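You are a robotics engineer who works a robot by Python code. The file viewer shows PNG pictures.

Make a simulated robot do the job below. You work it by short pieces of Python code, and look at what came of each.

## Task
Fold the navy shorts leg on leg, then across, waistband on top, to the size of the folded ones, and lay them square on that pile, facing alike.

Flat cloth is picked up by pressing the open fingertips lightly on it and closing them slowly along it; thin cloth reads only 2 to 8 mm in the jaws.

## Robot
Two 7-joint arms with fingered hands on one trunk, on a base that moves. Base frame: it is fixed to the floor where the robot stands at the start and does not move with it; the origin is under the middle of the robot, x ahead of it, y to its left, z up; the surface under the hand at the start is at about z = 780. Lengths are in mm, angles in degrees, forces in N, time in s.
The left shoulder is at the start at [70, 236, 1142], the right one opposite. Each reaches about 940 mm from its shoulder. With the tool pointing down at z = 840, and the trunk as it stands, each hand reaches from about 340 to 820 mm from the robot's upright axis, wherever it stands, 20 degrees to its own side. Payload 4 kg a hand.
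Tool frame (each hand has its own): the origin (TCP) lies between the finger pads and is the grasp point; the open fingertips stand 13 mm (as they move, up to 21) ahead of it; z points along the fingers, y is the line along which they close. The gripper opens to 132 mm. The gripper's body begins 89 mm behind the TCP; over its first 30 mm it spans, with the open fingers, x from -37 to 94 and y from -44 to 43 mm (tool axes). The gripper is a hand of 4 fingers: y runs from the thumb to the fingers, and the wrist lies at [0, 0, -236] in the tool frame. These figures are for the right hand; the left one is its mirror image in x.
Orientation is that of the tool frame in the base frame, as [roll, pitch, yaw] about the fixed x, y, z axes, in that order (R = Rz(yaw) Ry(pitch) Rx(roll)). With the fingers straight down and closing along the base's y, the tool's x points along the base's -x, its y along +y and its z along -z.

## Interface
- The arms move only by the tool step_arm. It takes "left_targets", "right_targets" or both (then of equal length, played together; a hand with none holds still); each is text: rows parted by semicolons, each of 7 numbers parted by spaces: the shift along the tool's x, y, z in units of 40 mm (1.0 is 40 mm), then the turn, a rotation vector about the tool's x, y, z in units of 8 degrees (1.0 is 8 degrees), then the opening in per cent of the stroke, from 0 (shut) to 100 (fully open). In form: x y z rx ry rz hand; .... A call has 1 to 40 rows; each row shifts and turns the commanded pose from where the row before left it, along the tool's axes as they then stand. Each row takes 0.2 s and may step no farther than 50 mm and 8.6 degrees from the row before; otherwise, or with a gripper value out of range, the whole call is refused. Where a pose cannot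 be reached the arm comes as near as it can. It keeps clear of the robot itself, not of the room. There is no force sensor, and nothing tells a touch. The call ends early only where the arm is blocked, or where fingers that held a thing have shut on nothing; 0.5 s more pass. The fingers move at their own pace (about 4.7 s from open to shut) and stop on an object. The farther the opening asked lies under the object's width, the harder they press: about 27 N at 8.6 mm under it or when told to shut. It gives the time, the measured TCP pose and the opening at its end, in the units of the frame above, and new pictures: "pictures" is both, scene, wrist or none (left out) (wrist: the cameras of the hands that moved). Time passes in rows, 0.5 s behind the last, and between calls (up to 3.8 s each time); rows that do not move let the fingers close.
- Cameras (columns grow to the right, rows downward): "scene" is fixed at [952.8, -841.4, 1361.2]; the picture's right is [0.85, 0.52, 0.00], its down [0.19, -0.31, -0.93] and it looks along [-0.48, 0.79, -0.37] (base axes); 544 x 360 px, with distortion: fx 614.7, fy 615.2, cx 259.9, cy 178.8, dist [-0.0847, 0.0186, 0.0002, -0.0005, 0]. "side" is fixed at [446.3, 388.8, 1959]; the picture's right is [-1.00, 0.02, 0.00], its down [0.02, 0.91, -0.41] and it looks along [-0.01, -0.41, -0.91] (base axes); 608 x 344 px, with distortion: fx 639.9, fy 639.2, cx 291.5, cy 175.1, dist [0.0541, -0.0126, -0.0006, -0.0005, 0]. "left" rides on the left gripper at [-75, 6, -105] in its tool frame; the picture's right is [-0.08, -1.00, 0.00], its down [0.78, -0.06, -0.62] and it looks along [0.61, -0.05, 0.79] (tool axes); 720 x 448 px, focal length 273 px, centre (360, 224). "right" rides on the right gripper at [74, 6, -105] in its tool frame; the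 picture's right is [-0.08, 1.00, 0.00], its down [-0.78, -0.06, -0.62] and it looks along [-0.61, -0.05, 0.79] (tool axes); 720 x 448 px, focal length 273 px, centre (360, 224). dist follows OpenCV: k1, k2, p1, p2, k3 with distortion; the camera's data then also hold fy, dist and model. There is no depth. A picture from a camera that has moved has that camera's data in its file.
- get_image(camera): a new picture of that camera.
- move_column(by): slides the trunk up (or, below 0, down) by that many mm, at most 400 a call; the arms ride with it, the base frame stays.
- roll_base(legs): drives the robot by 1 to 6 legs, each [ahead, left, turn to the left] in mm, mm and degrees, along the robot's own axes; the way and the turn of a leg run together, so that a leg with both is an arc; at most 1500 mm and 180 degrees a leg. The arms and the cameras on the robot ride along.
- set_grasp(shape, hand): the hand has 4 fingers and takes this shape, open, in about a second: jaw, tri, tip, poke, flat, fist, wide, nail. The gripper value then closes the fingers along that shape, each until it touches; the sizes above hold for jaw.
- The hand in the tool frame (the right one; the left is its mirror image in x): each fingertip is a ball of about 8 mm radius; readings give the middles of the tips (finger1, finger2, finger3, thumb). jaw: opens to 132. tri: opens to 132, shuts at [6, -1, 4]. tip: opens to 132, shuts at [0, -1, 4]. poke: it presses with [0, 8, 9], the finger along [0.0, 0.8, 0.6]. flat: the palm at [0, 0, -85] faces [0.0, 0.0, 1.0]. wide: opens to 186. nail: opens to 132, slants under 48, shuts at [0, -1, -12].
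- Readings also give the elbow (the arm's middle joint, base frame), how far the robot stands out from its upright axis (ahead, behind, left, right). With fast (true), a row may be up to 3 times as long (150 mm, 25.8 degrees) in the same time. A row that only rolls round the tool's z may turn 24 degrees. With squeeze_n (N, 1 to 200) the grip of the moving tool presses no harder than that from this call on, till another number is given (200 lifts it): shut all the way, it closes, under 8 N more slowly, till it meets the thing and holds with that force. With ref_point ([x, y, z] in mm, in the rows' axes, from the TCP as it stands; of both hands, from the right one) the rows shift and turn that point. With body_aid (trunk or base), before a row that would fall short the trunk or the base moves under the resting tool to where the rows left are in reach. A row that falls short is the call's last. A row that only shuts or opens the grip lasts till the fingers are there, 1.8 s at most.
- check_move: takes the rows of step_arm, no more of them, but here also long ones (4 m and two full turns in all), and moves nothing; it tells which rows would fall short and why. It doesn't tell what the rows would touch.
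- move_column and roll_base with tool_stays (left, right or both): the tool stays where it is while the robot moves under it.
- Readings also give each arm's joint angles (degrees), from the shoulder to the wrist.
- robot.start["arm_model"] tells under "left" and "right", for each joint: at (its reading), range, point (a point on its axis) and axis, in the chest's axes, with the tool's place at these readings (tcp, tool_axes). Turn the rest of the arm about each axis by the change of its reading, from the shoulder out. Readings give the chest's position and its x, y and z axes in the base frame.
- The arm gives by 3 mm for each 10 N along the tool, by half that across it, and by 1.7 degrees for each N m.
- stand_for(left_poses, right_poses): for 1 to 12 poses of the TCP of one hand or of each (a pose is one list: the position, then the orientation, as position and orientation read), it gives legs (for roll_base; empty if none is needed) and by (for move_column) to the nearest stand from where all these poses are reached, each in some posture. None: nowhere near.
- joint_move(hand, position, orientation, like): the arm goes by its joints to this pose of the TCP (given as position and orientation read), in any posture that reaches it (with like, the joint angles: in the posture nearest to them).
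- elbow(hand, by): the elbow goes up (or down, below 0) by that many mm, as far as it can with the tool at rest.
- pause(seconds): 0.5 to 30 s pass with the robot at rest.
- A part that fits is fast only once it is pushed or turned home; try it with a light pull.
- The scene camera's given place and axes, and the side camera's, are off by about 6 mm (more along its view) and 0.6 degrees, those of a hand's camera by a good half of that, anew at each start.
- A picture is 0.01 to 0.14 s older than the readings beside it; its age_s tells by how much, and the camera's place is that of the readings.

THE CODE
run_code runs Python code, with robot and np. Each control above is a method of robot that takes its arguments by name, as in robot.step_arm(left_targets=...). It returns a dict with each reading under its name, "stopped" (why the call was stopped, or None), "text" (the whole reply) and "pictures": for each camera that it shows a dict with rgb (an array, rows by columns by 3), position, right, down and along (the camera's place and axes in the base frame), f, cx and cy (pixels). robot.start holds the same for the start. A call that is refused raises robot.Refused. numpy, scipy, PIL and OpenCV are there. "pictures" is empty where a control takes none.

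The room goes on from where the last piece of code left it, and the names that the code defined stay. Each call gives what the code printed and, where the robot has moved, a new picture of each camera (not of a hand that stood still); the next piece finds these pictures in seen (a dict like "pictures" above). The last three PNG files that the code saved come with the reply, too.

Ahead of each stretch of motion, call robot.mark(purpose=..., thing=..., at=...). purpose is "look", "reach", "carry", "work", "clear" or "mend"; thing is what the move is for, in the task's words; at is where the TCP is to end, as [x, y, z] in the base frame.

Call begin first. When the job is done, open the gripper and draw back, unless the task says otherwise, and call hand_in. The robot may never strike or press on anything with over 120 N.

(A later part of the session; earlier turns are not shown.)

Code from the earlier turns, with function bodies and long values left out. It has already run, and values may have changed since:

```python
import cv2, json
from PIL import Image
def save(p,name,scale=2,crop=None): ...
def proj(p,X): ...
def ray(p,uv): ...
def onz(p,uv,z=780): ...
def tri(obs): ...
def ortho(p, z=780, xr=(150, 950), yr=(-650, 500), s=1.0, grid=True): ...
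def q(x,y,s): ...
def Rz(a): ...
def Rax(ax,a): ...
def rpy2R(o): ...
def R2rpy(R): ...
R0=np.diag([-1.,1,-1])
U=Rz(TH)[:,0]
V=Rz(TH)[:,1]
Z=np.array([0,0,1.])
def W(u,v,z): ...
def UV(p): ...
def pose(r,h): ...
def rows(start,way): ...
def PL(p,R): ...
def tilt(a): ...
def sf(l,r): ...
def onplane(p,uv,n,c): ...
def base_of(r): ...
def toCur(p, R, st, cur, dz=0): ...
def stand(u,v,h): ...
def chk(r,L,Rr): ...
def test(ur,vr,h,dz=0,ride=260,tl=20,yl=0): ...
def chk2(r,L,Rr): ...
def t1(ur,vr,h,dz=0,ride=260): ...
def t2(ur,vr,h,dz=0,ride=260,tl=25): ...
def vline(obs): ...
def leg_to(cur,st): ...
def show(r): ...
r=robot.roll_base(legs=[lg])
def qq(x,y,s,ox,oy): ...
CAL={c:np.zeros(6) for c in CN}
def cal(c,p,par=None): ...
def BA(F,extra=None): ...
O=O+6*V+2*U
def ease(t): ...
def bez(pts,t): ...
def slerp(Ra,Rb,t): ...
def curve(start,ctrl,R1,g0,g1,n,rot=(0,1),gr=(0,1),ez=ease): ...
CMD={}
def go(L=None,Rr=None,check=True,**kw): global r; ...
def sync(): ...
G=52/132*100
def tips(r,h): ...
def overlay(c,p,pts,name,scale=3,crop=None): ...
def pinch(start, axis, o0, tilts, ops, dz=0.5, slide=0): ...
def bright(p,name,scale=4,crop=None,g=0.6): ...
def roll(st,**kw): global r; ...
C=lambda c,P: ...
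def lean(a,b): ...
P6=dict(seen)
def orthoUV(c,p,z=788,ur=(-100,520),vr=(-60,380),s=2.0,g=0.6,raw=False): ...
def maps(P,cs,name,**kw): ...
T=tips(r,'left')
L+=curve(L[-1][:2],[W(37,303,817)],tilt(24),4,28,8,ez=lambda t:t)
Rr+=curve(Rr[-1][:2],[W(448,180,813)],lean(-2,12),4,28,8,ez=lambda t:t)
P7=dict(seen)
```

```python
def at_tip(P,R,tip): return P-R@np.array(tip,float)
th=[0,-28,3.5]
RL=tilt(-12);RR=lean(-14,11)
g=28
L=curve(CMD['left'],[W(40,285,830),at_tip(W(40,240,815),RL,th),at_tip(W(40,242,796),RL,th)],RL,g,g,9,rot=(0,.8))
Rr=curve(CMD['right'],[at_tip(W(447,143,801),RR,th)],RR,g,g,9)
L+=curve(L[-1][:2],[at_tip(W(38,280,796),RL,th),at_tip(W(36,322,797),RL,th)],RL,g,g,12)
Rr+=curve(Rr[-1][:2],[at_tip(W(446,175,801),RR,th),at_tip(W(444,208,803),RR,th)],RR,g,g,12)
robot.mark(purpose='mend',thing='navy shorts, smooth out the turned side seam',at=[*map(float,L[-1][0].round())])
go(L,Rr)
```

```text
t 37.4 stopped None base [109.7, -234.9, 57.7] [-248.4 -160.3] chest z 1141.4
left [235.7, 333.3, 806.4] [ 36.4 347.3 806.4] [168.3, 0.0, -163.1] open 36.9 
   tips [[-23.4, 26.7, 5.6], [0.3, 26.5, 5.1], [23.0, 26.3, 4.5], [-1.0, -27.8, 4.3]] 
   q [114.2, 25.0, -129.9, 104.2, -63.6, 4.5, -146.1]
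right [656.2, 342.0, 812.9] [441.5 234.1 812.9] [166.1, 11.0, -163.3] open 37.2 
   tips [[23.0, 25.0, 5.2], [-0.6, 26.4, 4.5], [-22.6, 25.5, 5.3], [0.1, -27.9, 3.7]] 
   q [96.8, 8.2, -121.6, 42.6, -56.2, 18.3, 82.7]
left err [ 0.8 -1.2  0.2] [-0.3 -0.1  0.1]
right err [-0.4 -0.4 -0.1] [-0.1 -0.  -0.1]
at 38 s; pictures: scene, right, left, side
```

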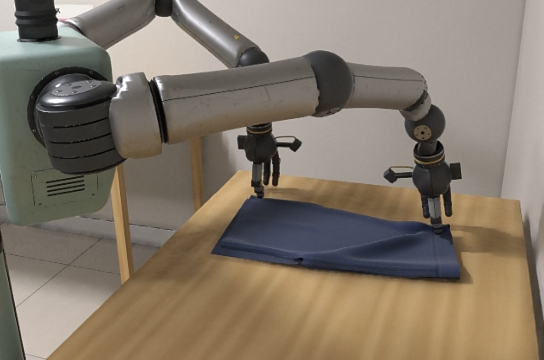

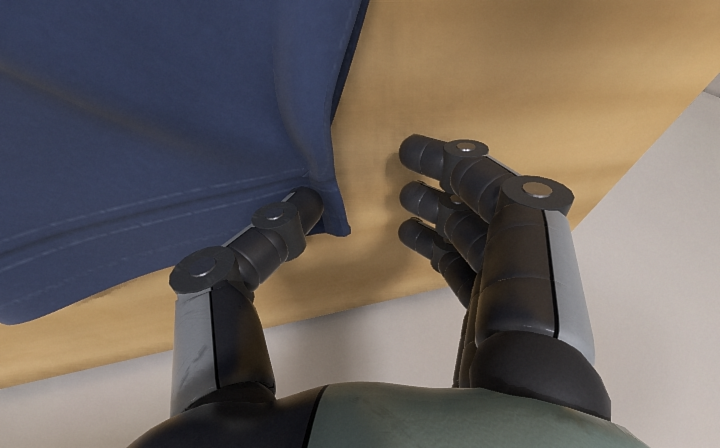

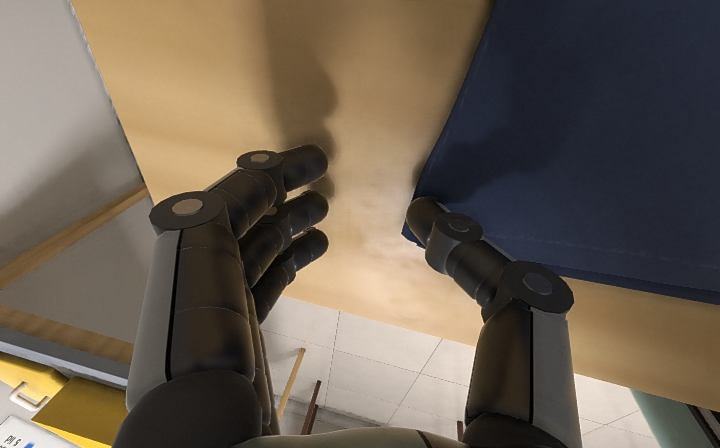

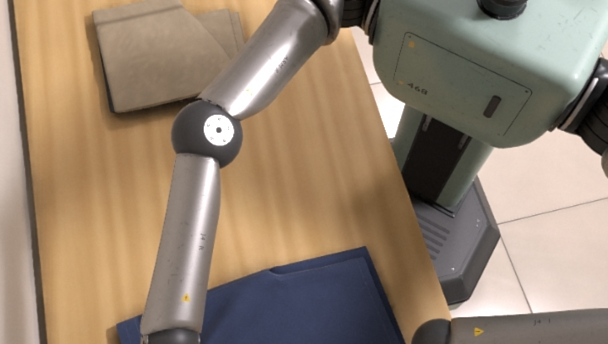

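```python
def trap(t,a=.25):
    vm=1/(1-a)
    return vm*t*t/(2*a) if t<a else (1-vm*(1-t)**2/(2*a) if t>1-a else vm*(t-a/2))
def curve(start,ctrl,R1,g0,g1,n,rot=(0,1),gr=(0,1),ez=ease,rez=trap):
    p0,Ra=start;out=[]
    for i in range(1,n+1):
        t=i/n;s=ez(t);f=lambda ab:float(np.clip((t-ab[0])/(ab[1]-ab[0]),0,1))
        out.append((bez([p0]+list(ctrl),s),slerp(Ra,R1,rez(f(rot))),g0+(g1-g0)*f(gr)))
    return out
b=base_of(r)
def RB(b,a,l,z): return np.array([b[0],b[1],0])+Rz(b[2])@np.array([a,l,z])
RX=Rz(b[2]+90)@R0
pl,pr=CMD['left'][0],CMD['right'][0]
L=curve(CMD['left'],[pl+Z*130,RB(b,560,130,940),RB(b,610,130,940)],RX,28,G,24,rot=(.14,1))
Rr=curve(CMD['right'],[pr+Z*130-U*20,RB(b,640,-70,940),RB(b,610,-70,940)],RX,28,G,24,rot=(.14,1))
robot.mark(purpose='reach',thing='navy shorts, waistband',at=[*map(float,W(450,120,800).round())])
if go(L,Rr,pictures='both'):
    P8=r['pictures']
    roll(stand(-255,65,2.5))
```

```text
t 42.9 stopped None base [109.7, -234.9, 57.7] [-248.4 -160.3] chest z 1142.3
left [326.2, 349.5, 939.7] [127.8 336.6 939.7] [179.8, 0.1, -32.3] open 51.3 
   tips [[-23.0, 34.4, 4.8], [0.0, 33.9, 5.1], [23.0, 33.3, 4.9], [-0.5, -34.8, 3.1]] 
   q [120.4, 15.4, -123.7, 78.4, -71.8, 33.4, -30.2]
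right [494.4, 242.1, 940.2] [257.7 185.2 940.2] [-179.8, 0.1, -32.2] open 51.7 
   tips [[22.9, 34.3, 5.2], [0.9, 33.7, 5.0], [-23.1, 33.5, 5.0], [0.0, -35.2, 2.9]] 
   q [122.6, 5.8, -128.1, 76.2, -64.0, 39.0, -21.7]
left err [ 0.4 -0.7 -0.3] [-0.1  0.2  0. ]
right err [-0.4 -1.2  0.2] [ 0.2 -0.   0.1]
leg [78.6, 215.8, -38.4]
t 45.2 stopped None base [35.6, -22.6, 19.2] [-258.    64.4] chest z 1142.2
left [569.3, 304.3, 940.7] [347.4 223.1 940.7] [179.9, 0.1, -70.5] open 51.3 
   tips [[-23.0, 34.4, 4.8], [0.0, 33.9, 5.1], [23.0, 33.3, 4.9], [-0.5, -34.8, 3.1]] 
   q [120.5, 15.4, -123.6, 78.6, -71.8, 33.3, -30.1]
right [634.8, 115.8, 940.2] [355.6  23.7 940.2] [-179.8, 0.1, -70.4] open 51.7 
   tips [[22.9, 34.3, 5.2], [0.9, 33.7, 5.0], [-23.1, 33.5, 5.0], [0.0, -35.2, 2.9]] 
   q [122.7, 6.0, -128.1, 76.4, -64.0, 38.9, -21.6]
at 45 s; pictures: scene, right, left, side
```

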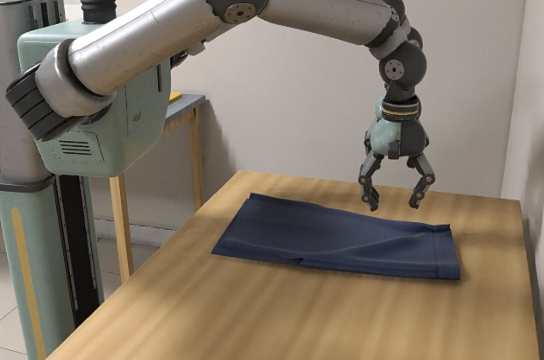

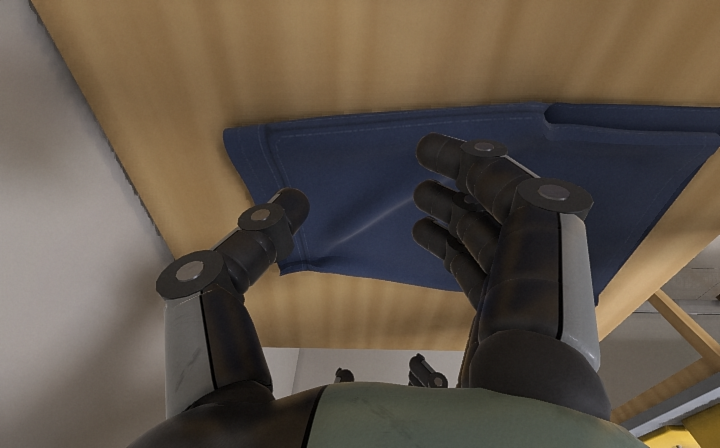

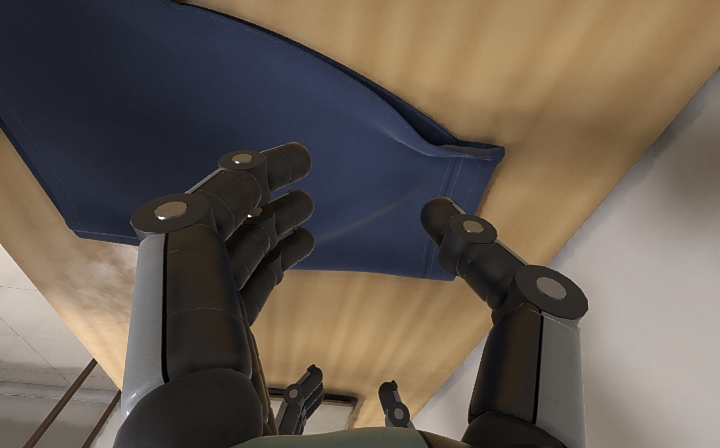

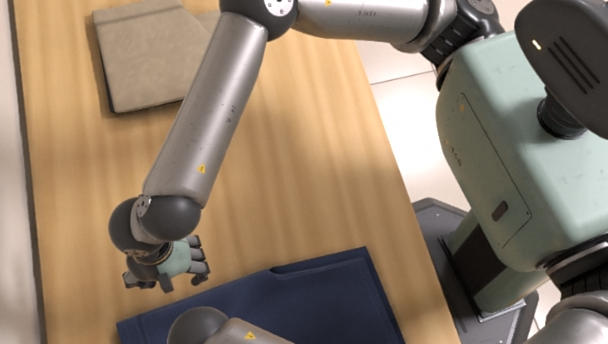

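```python
P9=dict(seen)
Image.fromarray(np.hstack([orthoUV('left',P9['left'],z=792,s=1.7,raw=True),orthoUV('right',P9['right'],z=792,s=1.7)])).save('a.png')
Image.fromarray(np.hstack([orthoUV('left',P8['left'],z=790,s=1.7,raw=True),orthoUV('right',P8['right'],z=790,s=1.7)])).save('b.png')
a=cv2.resize((255*(P9['left']['rgb'][80:300,330:530]/255.)**.6).astype(np.uint8),None,fx=3.5,fy=3.5,interpolation=cv2.INTER_CUBIC)
b_=cv2.resize((255*(P9['right']['rgb'][80:300,190:390]/255.)**.6).astype(np.uint8),None,fx=3.5,fy=3.5,interpolation=cv2.INTER_CUBIC)
Image.fromarray(np.hstack([a,b_])).save('c.png')
```

```text
at 45 s; pictures: a.png, b.png, c.png
```

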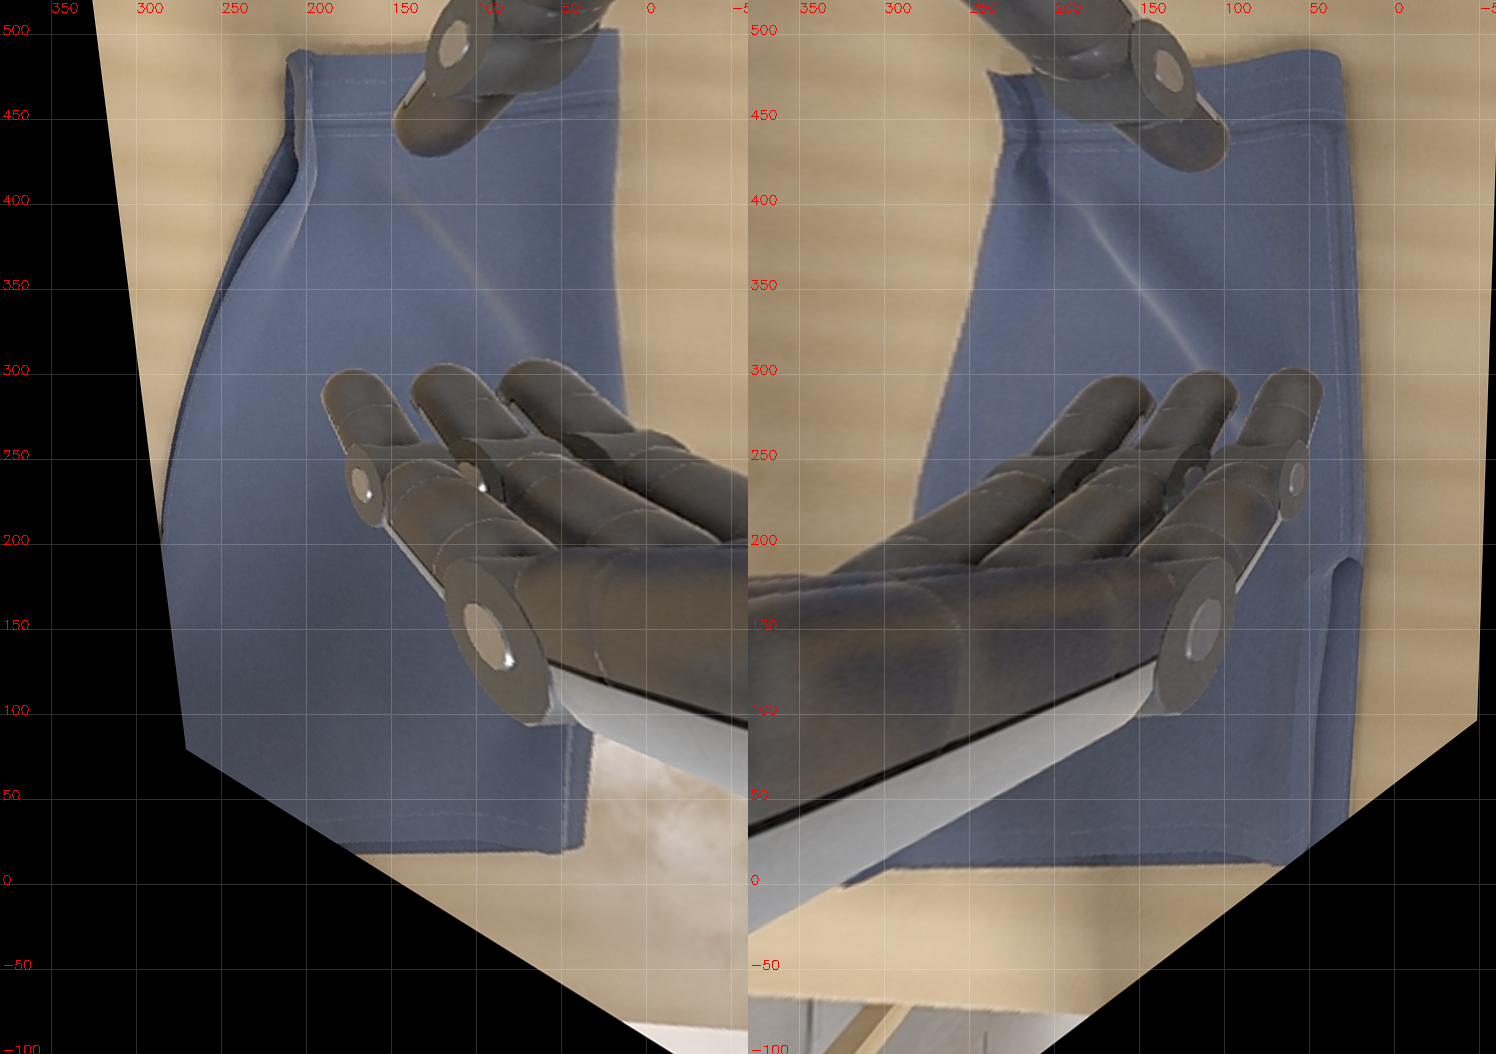

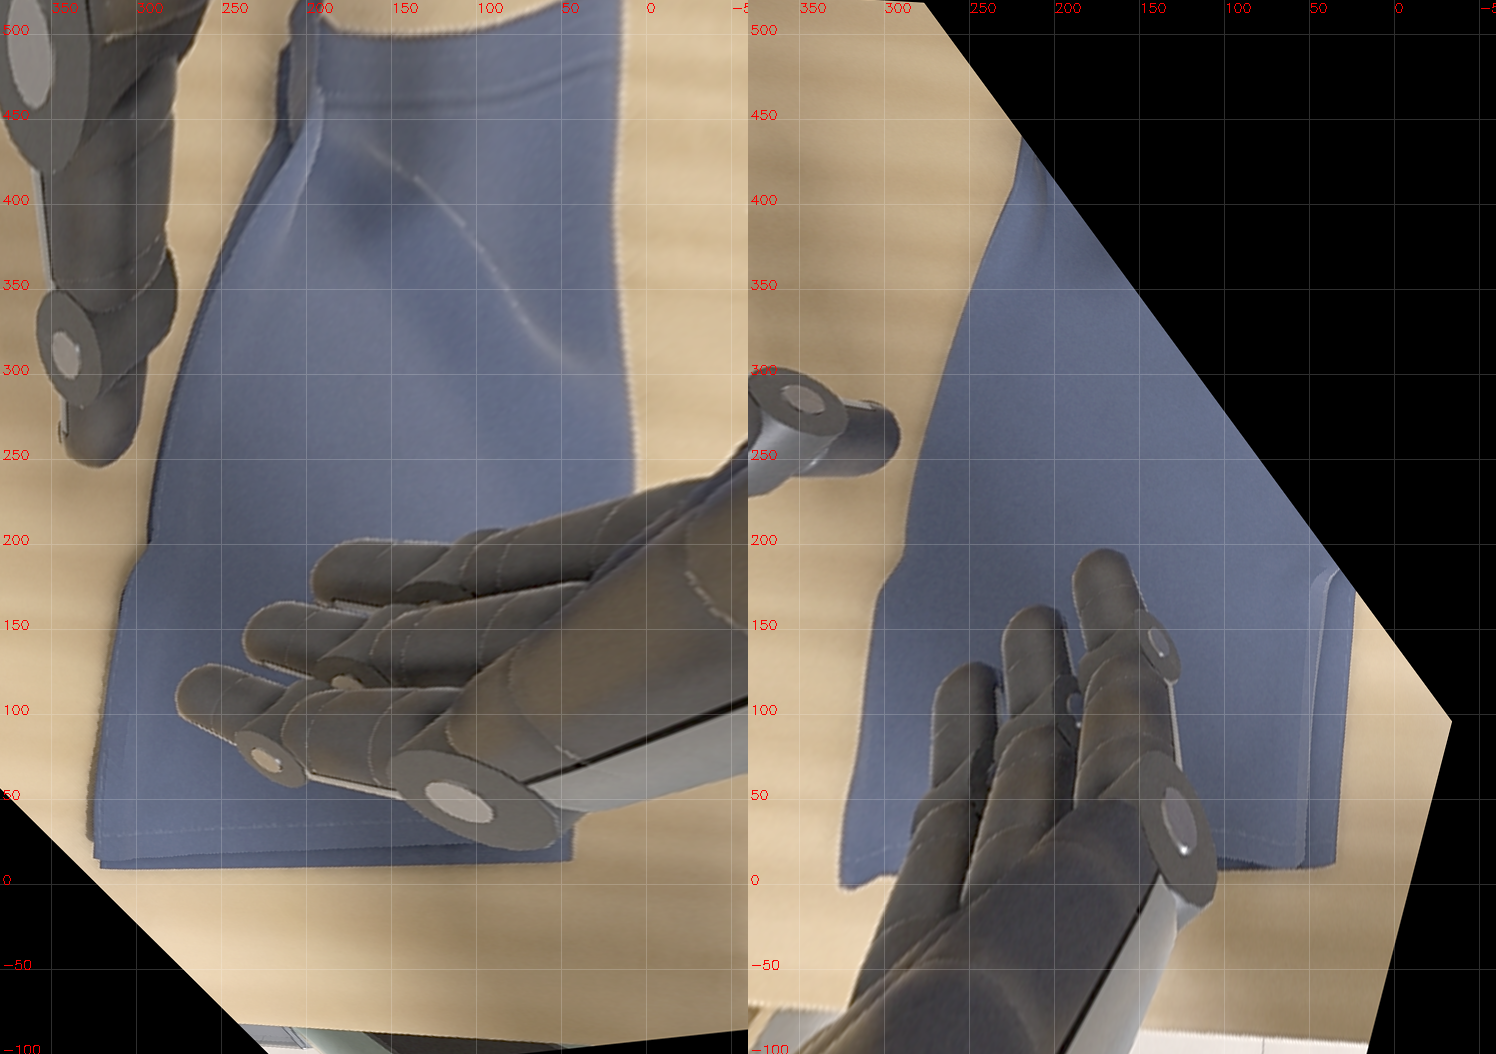

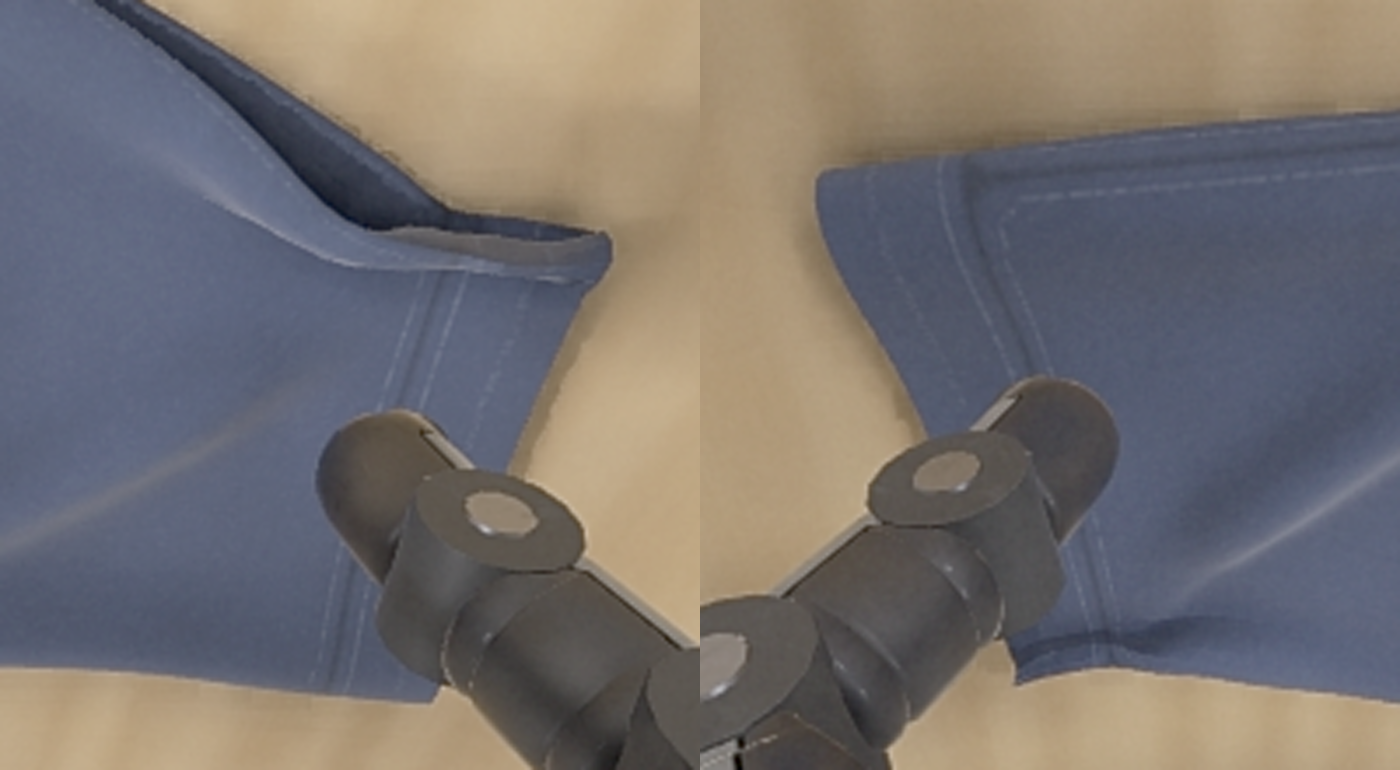

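```python
O=W(11,12,0);TH=18.3;U=Rz(TH)[:,0];V=Rz(TH)[:,1]
RX=Rz(TH+90)@R0
def RT(a,s=0): return Rax(U,-s)@Rax(V,a)@RX   # a>0: thumb (far side) lower, wrist farther ; s>0 wrist to the left
print(UV(O+100*RT(10,0)[:,2]),UV(O+100*RT(10,0)[:,1]),UV(O+100*RT(0,5)[:,2]))
f2=[0,34,5]
for sp in(0,2,4):
  for vl in(160,166):
    Lq=[(at_tip(W(421,vl,830),RT(6,sp),f2),RT(6,sp),G),(at_tip(W(421,vl,793),RT(6,sp),f2),RT(6,sp),G),(W(430,vl,795),RT(16,sp),0),(W(200,vl,1025),RT(0,sp),0)]
    Rq=[(at_tip(W(421,24,830),RT(6,-sp),f2),RT(6,-sp),G),(at_tip(W(421,24,793),RT(6,-sp),f2),RT(6,-sp),G),(W(430,24,795),RT(16,-sp),0),(W(200,24,1025),RT(0,-sp),0)]
    print(sp,vl,chk(r,Lq,Rq))
```

```text
[-17.4  -0.  -98.5] [-98.5   0.   17.4] [  0.   -8.7 -99.6]
0 160 left hand would fall short: row 1, 2, 3, 4 (row 1: the arm would meet the other arm; short by 73.0 mm and 3.0 degrees; another posture of the arm reaches the last pose; with body_aid the robot looks for a place from which the rows are in reach) | right hand would fall short: row 1, 2, 3, 4 (row 1: the arm would meet the other arm; short by 70.0 mm and 3.0 degrees; another posture of the arm reaches the last pose; with body_aid the robot looks for a place from which the rows are in reach)
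0 166 left hand would fall short: row 1, 2, 3, 4 (row 1: the arm would meet the other arm; short by 80.0 mm and 3.0 degrees; another posture of the arm reaches the last pose; with body_aid the robot looks for a place from which the rows are in reach) | right hand would fall short: row 1, 2, 3, 4 (row 1: joint 3 at its end (1 is at the shoulder); short by 58.0 mm and 3.0 degrees; another posture of the arm reaches the last pose; with body_aid the robot looks for a place from which the rows are in reach)
2 160 left hand would fall short: row 1, 2, 3, 4 (row 1: the arm would meet the other arm; short by 69.0 mm and 3.0 degrees; another posture of the arm reaches the last pose; with body_aid the robot looks for a place from which the rows are in reach) | right hand would fall short: row 1, 2, 3, 4 (row 1: joint 3 at its end (1 is at the shoulder); short by 54.0 mm and 3.0 degrees; another posture of the arm reaches the last pose; with body_aid the robot looks for a place from which the rows are in reach)
2 166 left hand would fall short: row 1, 2, 3, 4 (row 1: the arm would meet the other arm; short by 63.0 mm and 3.0 degrees; another posture of the arm reaches the last pose; with body_aid the robot looks for a place from which the rows are in reach) | right hand would fall short: row 1, 2, 3, 4 (row 1: joint 3 at its end (1 is at the shoulder); short by 54.0 mm and 3.0 degrees; another posture of the arm reaches the last pose; with body_aid the robot looks for a place from which the rows are in reach)
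4 160 left hand would fall short: row 1, 2, 3, 4 (row 1: the arm would meet the other arm; short by 51.0 mm and 2.0 degrees; another posture of the arm reaches the last pose; with body_aid the robot looks for a place from which the rows are in reach) | right hand would fall short: row 1, 2, 3, 4 (row 1: joint 3 at its end (1 is at the shoulder); short by 47.0 mm and 2.0 degrees; another posture of the arm reaches the last pose; with body_aid the robot looks for a place from which the rows are in reach)
4 166 left hand would fall short: row 1, 2, 3, 4 (row 1: joint 3 at its end (1 is at the shoulder); short by 43.0 mm and 2.0 degrees; another posture of the arm reaches the last pose; with body_aid the robot looks for a place from which the rows are in reach) | right hand would fall short: row 1, 2, 3, 4 (row 1: joint 3 at its end (1 is at the shoulder); short by 47.0 mm and 2.0 degrees; another posture of the arm reaches the last pose; with body_aid the robot looks for a place from which the rows are in reach)
at 45 s; pictures: scene, side
```

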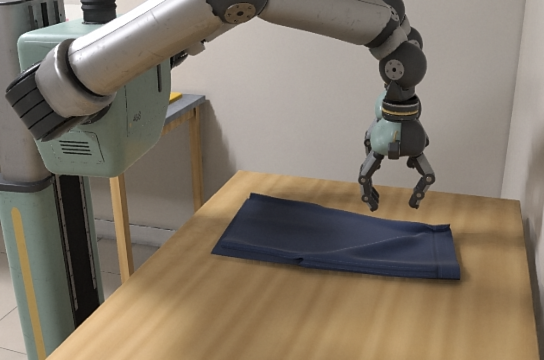

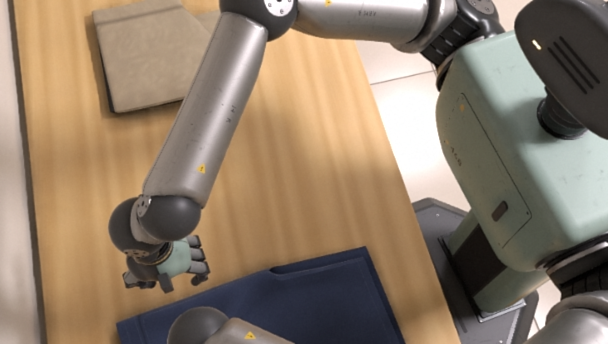

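```python
cur=base_of(r);print(UV([cur[0],cur[1],0]))
def short(x): return ' '.join(k[0].upper()+':'+str(v).split(';')[0][:70] for k,v in x.items() if 'short' in k) or 'OK'
def chk3(r,L,Rr):
    kw={}
    if L: kw['left_targets']=rows(pose(r,'left'),L)
    if Rr: kw['right_targets']=rows(pose(r,'right'),Rr)
    return short(robot.check_move(**kw))
for ur,vr in[(-195,75),(-175,75)]:
 s=stand(ur,vr,0)
 for sp in(0,3,5,7):
    vl=162
    Lq=[(at_tip(W(421,vl,830),RT(6,sp),f2),RT(6,sp)),(at_tip(W(421,vl,793),RT(6,sp),f2),RT(6,sp)),(W(430,vl,795),RT(16,sp)),(W(200,vl,1025),RT(0,sp))]
    Rq=[(at_tip(W(421,23,830),RT(6,-sp),f2),RT(6,-sp)),(at_tip(W(421,23,793),RT(6,-sp),f2),RT(6,-sp)),(W(430,23,795),RT(16,-sp)),(W(200,23,1025),RT(0,-sp))]
    print(ur,sp,chk3(r,[(*toCur(p,R,s,cur),G) for p,R in Lq],[(*toCur(p,R,s,cur),G) for p,R in Rq]))
```

```text
[-267.5   59.4    0. ]
-195 0 L:row 1, 3 (row 1: the arm would meet the other arm R:row 2, 3 (row 2: the arm would meet the other arm
-195 3 L:row 3 (row 3: the arm would meet the other arm R:row 3 (row 3: the arm would meet the other arm
-195 5 OK
-195 7 OK
-175 0 L:row 3 (row 3: the arm would meet the other arm R:row 3 (row 3: the arm would meet the other arm
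-175 3 OK
-175 5 OK
-175 7 OK
at 45 s; pictures: scene, side
```

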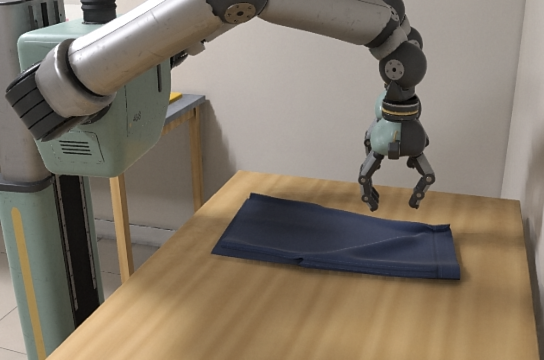

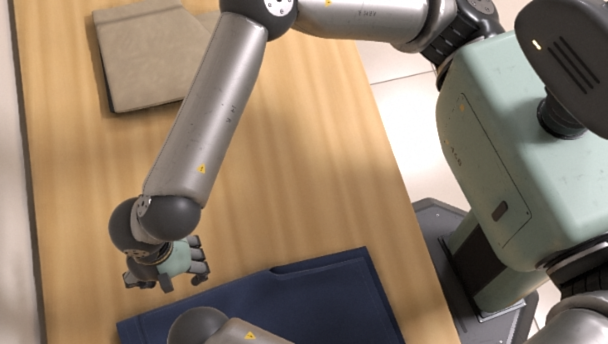

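```python
roll(stand(-185,75,0))
SP=4.5;VL,VR=162,23
RL,RR=RT(6,SP),RT(6,-SP)
L=curve(CMD['left'],[at_tip(W(421,VL+5,880),RL,f2),at_tip(W(421,VL,826),RL,f2)],RL,G,G,8,rot=(0,.6))
Rr=curve(CMD['right'],[at_tip(W(421,VR-3,880),RR,f2),at_tip(W(421,VR,826),RR,f2)],RR,G,G,8,rot=(0,.6))
go(L,Rr)
```

```text
leg [82.6, 14.9, -0.9]
t 47.0 stopped None base [108.8, 16.4, 18.4] [-185.8   73.5] chest z 1142.3
left [647.5, 337.0, 940.1] [426.3 208.7 940.1] [179.9, 0.1, -71.4] open 51.3 
   tips [[-23.0, 34.4, 4.8], [0.0, 33.9, 5.1], [23.0, 33.3, 4.9], [-0.5, -34.8, 3.1]] 
   q [120.5, 15.4, -123.6, 78.6, -71.8, 33.3, -30.1]
right [710.2, 147.5, 939.7] [426.4   9.1 939.7] [-179.8, 0.0, -71.3] open 51.7 
   tips [[22.9, 34.3, 5.2], [0.9, 33.7, 5.0], [-23.1, 33.5, 5.0], [0.0, -35.2, 2.9]] 
   q [122.6, 5.9, -128.1, 76.4, -64.0, 38.9, -21.6]
t 49.2 stopped None base [108.7, 16.3, 18.4] [-185.9   73.4] chest z 1142.4
left [690.2, 301.7, 827.3] [455.8 161.8 827.3] [173.9, -4.6, -71.7] open 51.3 
   tips [[-23.0, 34.4, 4.8], [0.0, 33.9, 5.1], [23.0, 33.3, 4.9], [-0.5, -34.8, 3.1]] 
   q [104.9, 5.0, -127.6, 58.0, -65.4, 38.7, -35.2]
right [733.5, 169.8, 827.1] [455.5  22.9 827.1] [174.1, 4.3, -71.6] open 51.7 
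   tips [[22.9, 34.3, 5.2], [0.9, 33.7, 5.0], [-23.1, 33.5, 5.0], [0.0, -35.2, 2.9]] 
   q [106.1, 0.2, -131.5, 57.3, -60.6, 42.3, -29.3]
left err [ 0.6 -0.2 -0.1] [-0.1  0.1 -0. ]
right err [ 0.1  0.1 -0.3] [-0.2 -0.2  0.1]
at 49 s; pictures: scene, right, left, side
```

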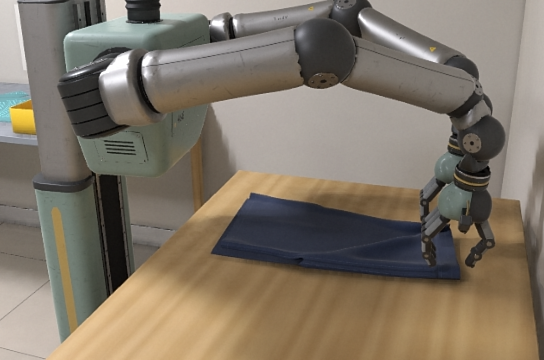

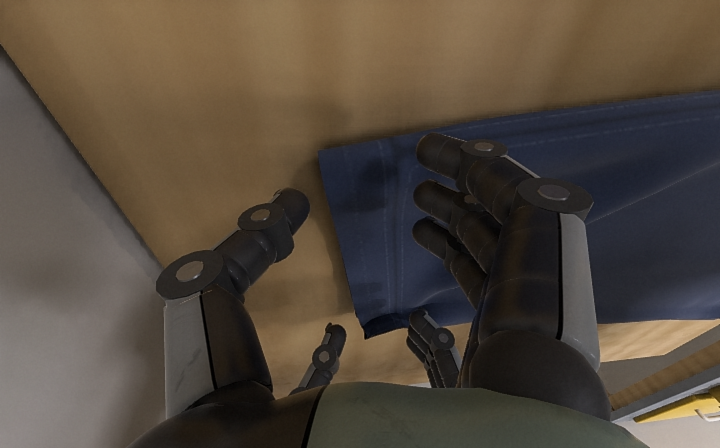

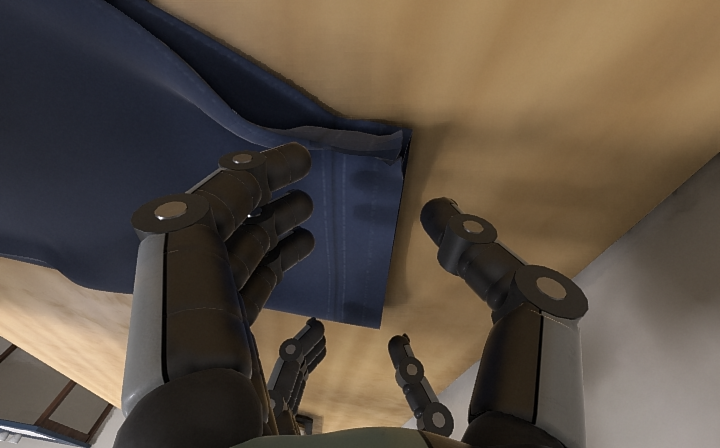

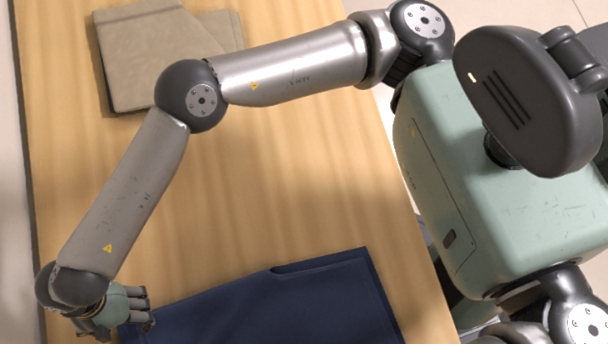

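```python
P10=dict(seen)
CAL['left']=CAL['left']*0.3
for h,n in(('left','a.png'),('right','b.png')):
    T=tips(r,h);print([UV(t) for t in T]);overlay(h,P10[h],[(t,(255,0,0)) for t in T]+[(np.array([t[0],t[1],790 if i<3 else 782]),(0,255,0)) for i,t in enumerate(T)],n,3.5,(200,70,540,340))
print(UV(onz(C('right',P10),(319,152),797)),UV(onz(C('right',P10),(355,300),790)),UV(onz(C('left',P10),(404,180),792)),UV(onz(C('left',P10),(411,130),790)))
```

```text
[array([421.1, 184.6, 824.3]), array([421.6, 161.7, 825.8]), array([422.2, 138.7, 827.8]), array([490.1, 161.7, 820.5])]
[array([4.209e+02, 2.000e-01, 8.237e+02]), array([421.5,  22.1, 825.5]), array([421.6,  46. , 827.3]), array([490.2,  23.5, 820.6])]
[473.8   5.6 797. ] [467.3 160.1 790. ] [475.3 158.8 792. ] [473.8 187.  790. ]
at 49 s; pictures: a.png, b.png
```

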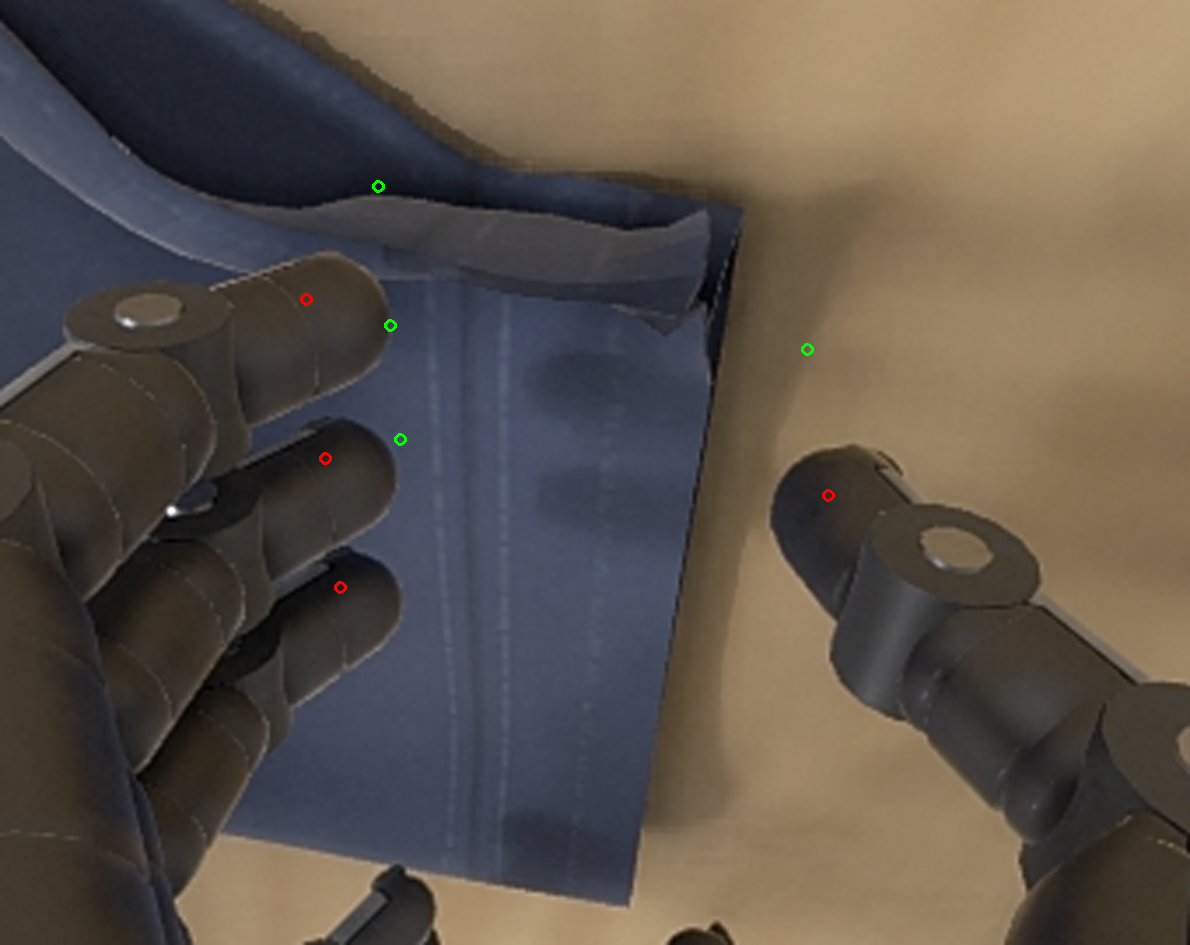

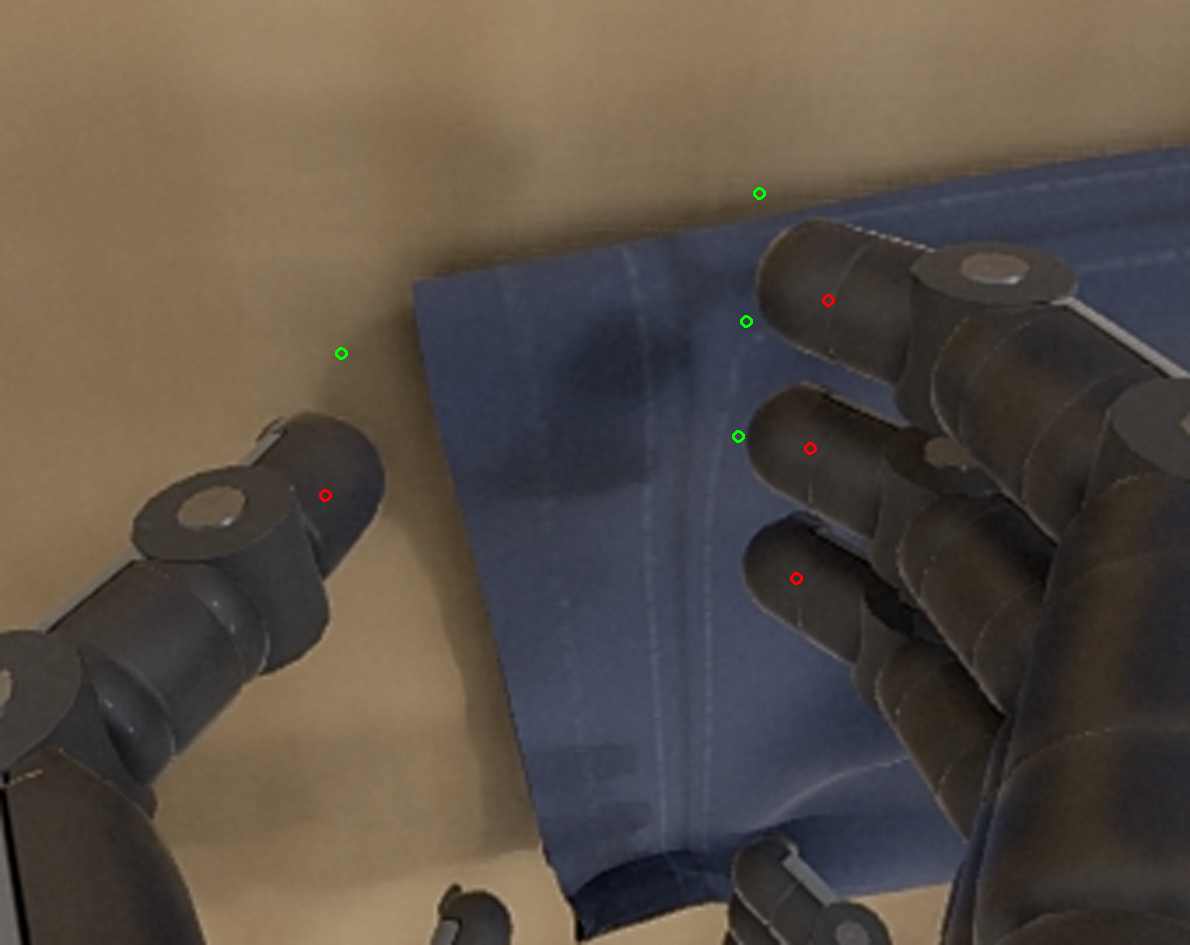

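```python
SP=5;VL,VR=165,28
RL,RR=RT(8,SP),RT(8,-SP)
L=curve(CMD['left'],[at_tip(W(422,146,826),RL,f2),at_tip(W(422,142,800),RL,f2),at_tip(W(422,VL-6,800),RL,f2),at_tip(W(422,VL,794),RL,f2)],RL,G,G,10,rot=(0,.4))
Rr=curve(CMD['right'],[at_tip(W(421,6,828),RR,f2),at_tip(W(421,6,828),RR,f2),at_tip(W(421,VR-3,812),RR,f2),at_tip(W(421,VR,794.5),RR,f2)],RR,G,G,10,rot=(0,.4))
go(L,Rr)
for h in('left','right'): print([UV(t) for t in tips(r,h)])
```

```text
t 51.7 stopped None base [108.8, 16.2, 18.4] [-185.8   73.3] chest z 1142.5
left [692.7, 302.5, 800.4] [458.4 161.7 800.4] [173.0, -5.1, -71.9] open 50.9 
   tips [[-23.0, 34.4, 4.8], [0.0, 33.9, 5.1], [23.0, 33.3, 4.9], [-1.0, -34.3, 3.6]] 
   q [101.3, 3.1, -129.7, 53.0, -63.8, 40.5, -37.2]
right [734.7, 173.1, 799.3] [457.7  25.7 799.3] [172.9, 4.9, -72.1] open 50.5 
   tips [[22.9, 34.3, 5.2], [-0.3, 33.6, 5.2], [-23.1, 33.5, 5.0], [0.2, -32.8, 3.4]] 
   q [102.0, -2.2, -133.6, 51.6, -59.2, 44.2, -30.3]
left err [ 3.  -2.5  6.2] [ 0.2 -1.  -0.1]
right err [ 2.9 -1.4  4.6] [ 0.2 -0.9 -0.5]
[array([423.8, 184.7, 797.8]), array([424.2, 161.8, 799.5]), array([424.7, 138.9, 801.6]), array([492. , 161.9, 792.6])]
[array([422.8,   3.2, 796.4]), array([423.7,  26.3, 798.3]), array([424. ,  49. , 800.5]), array([489.8,  25.9, 791.9])]
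at 52 s; pictures: scene, right, left, side
```

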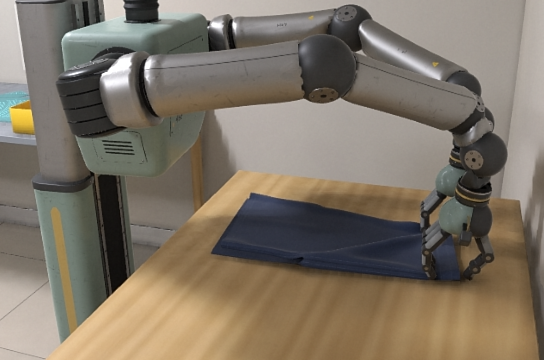

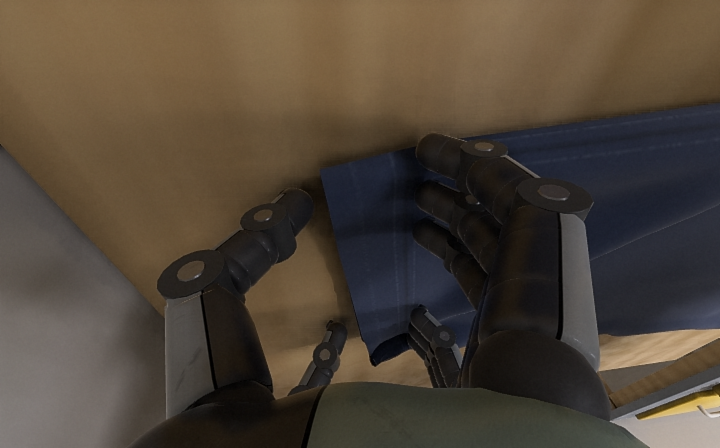

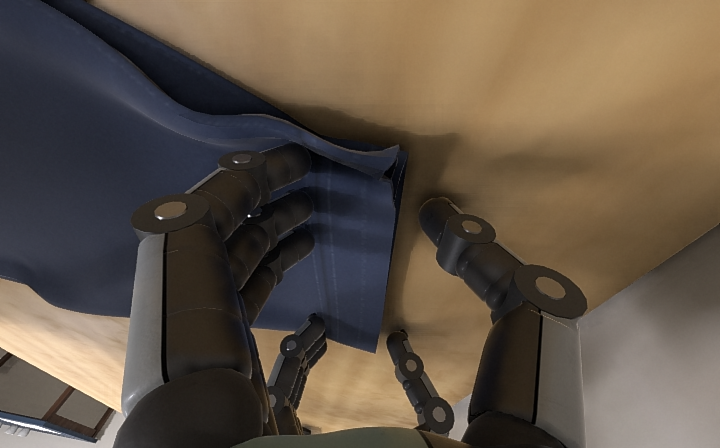

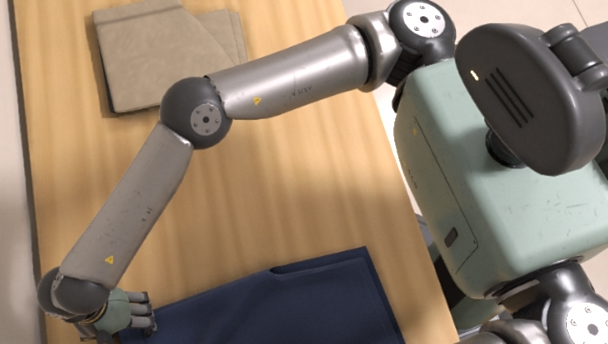

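```python
ops=[52,52,47,42,37,32,27,22,17,12,6,0,0,0,0];tl=np.array([5.5,4,4.3,4.6,5,5.5,6.2,7,8,9,10,10,10,10,10])-8
L=pinch(CMD['left'],V,52,tl,ops,dz=-1.3);Rr=pinch(CMD['right'],V,52,tl,ops,dz=-2)
robot.mark(purpose='reach',thing='navy shorts, pinch the waistband',at=[*map(float,Rr[-1][0].round())])
go(L,Rr,squeeze_n=14)
for h in('left','right'): print([UV(t) for t in tips(r,h)])
```

```text
t 55.2 stopped None base [108.8, 16.3, 18.4] [-185.8   73.4] chest z 1142.2
left [668.7, 297.2, 798.4] [434.  164.3 798.4] [170.3, -5.2, -71.4] open 11.8 
   tips [[-23.1, 8.6, 3.6], [-0.2, 12.2, 3.6], [22.9, 10.1, 4.2], [0.0, -8.0, 0.2]] 
   q [101.9, 6.0, -127.1, 59.1, -65.5, 38.8, -35.4]
right [709.9, 168.1, 797.7] [432.6  28.7 797.7] [170.3, 5.3, -71.6] open 8.7 
   tips [[22.4, 7.1, 3.3], [-0.1, 14.1, 5.2], [-22.9, 8.0, 3.3], [0.3, -5.9, -0.5]] 
   q [102.8, 0.4, -130.7, 57.6, -60.6, 42.7, -29.3]
left err [ 2.  -0.5  2.4] [-0.1 -0.4  0.2]
right err [0.9 1.4 1.9] [ 0.4 -0.2  0.2]
[array([424.8, 187. , 794.2]), array([421.3, 164.2, 796.9]), array([423.4, 141.2, 798. ]), array([441.8, 164.2, 796.9])]
[array([425. ,   6.6, 793.6]), array([417.8,  29.1, 795. ]), array([424.1,  51.7, 797.9]), array([438.5,  28.5, 797.2])]
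at 55 s; pictures: scene, right, left, side
```

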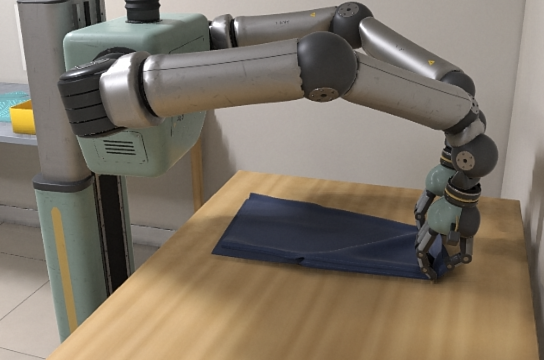

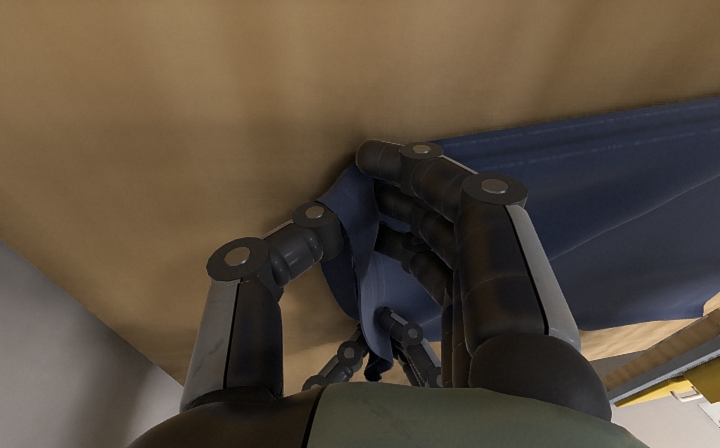

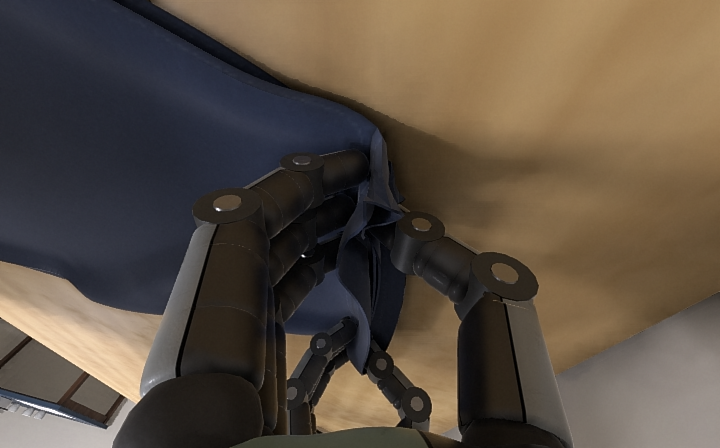

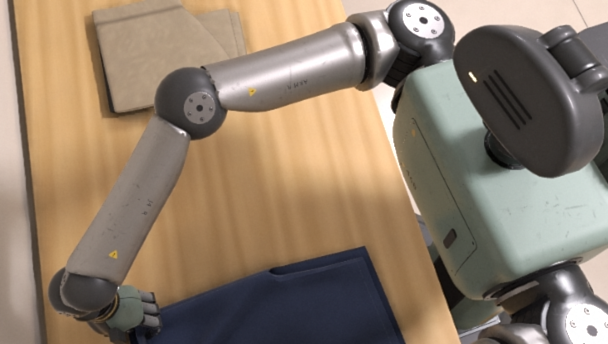

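```python
P11=dict(seen)
bright(P11['left'],'a.png',4,(240,80,500,400),g=.5);bright(P11['right'],'b.png',4,(240,100,500,400),g=.5);bright(P11['scene'],'c.png',8,(370,190,500,300))
```

```text
at 55 s; pictures: a.png, b.png, c.png
```

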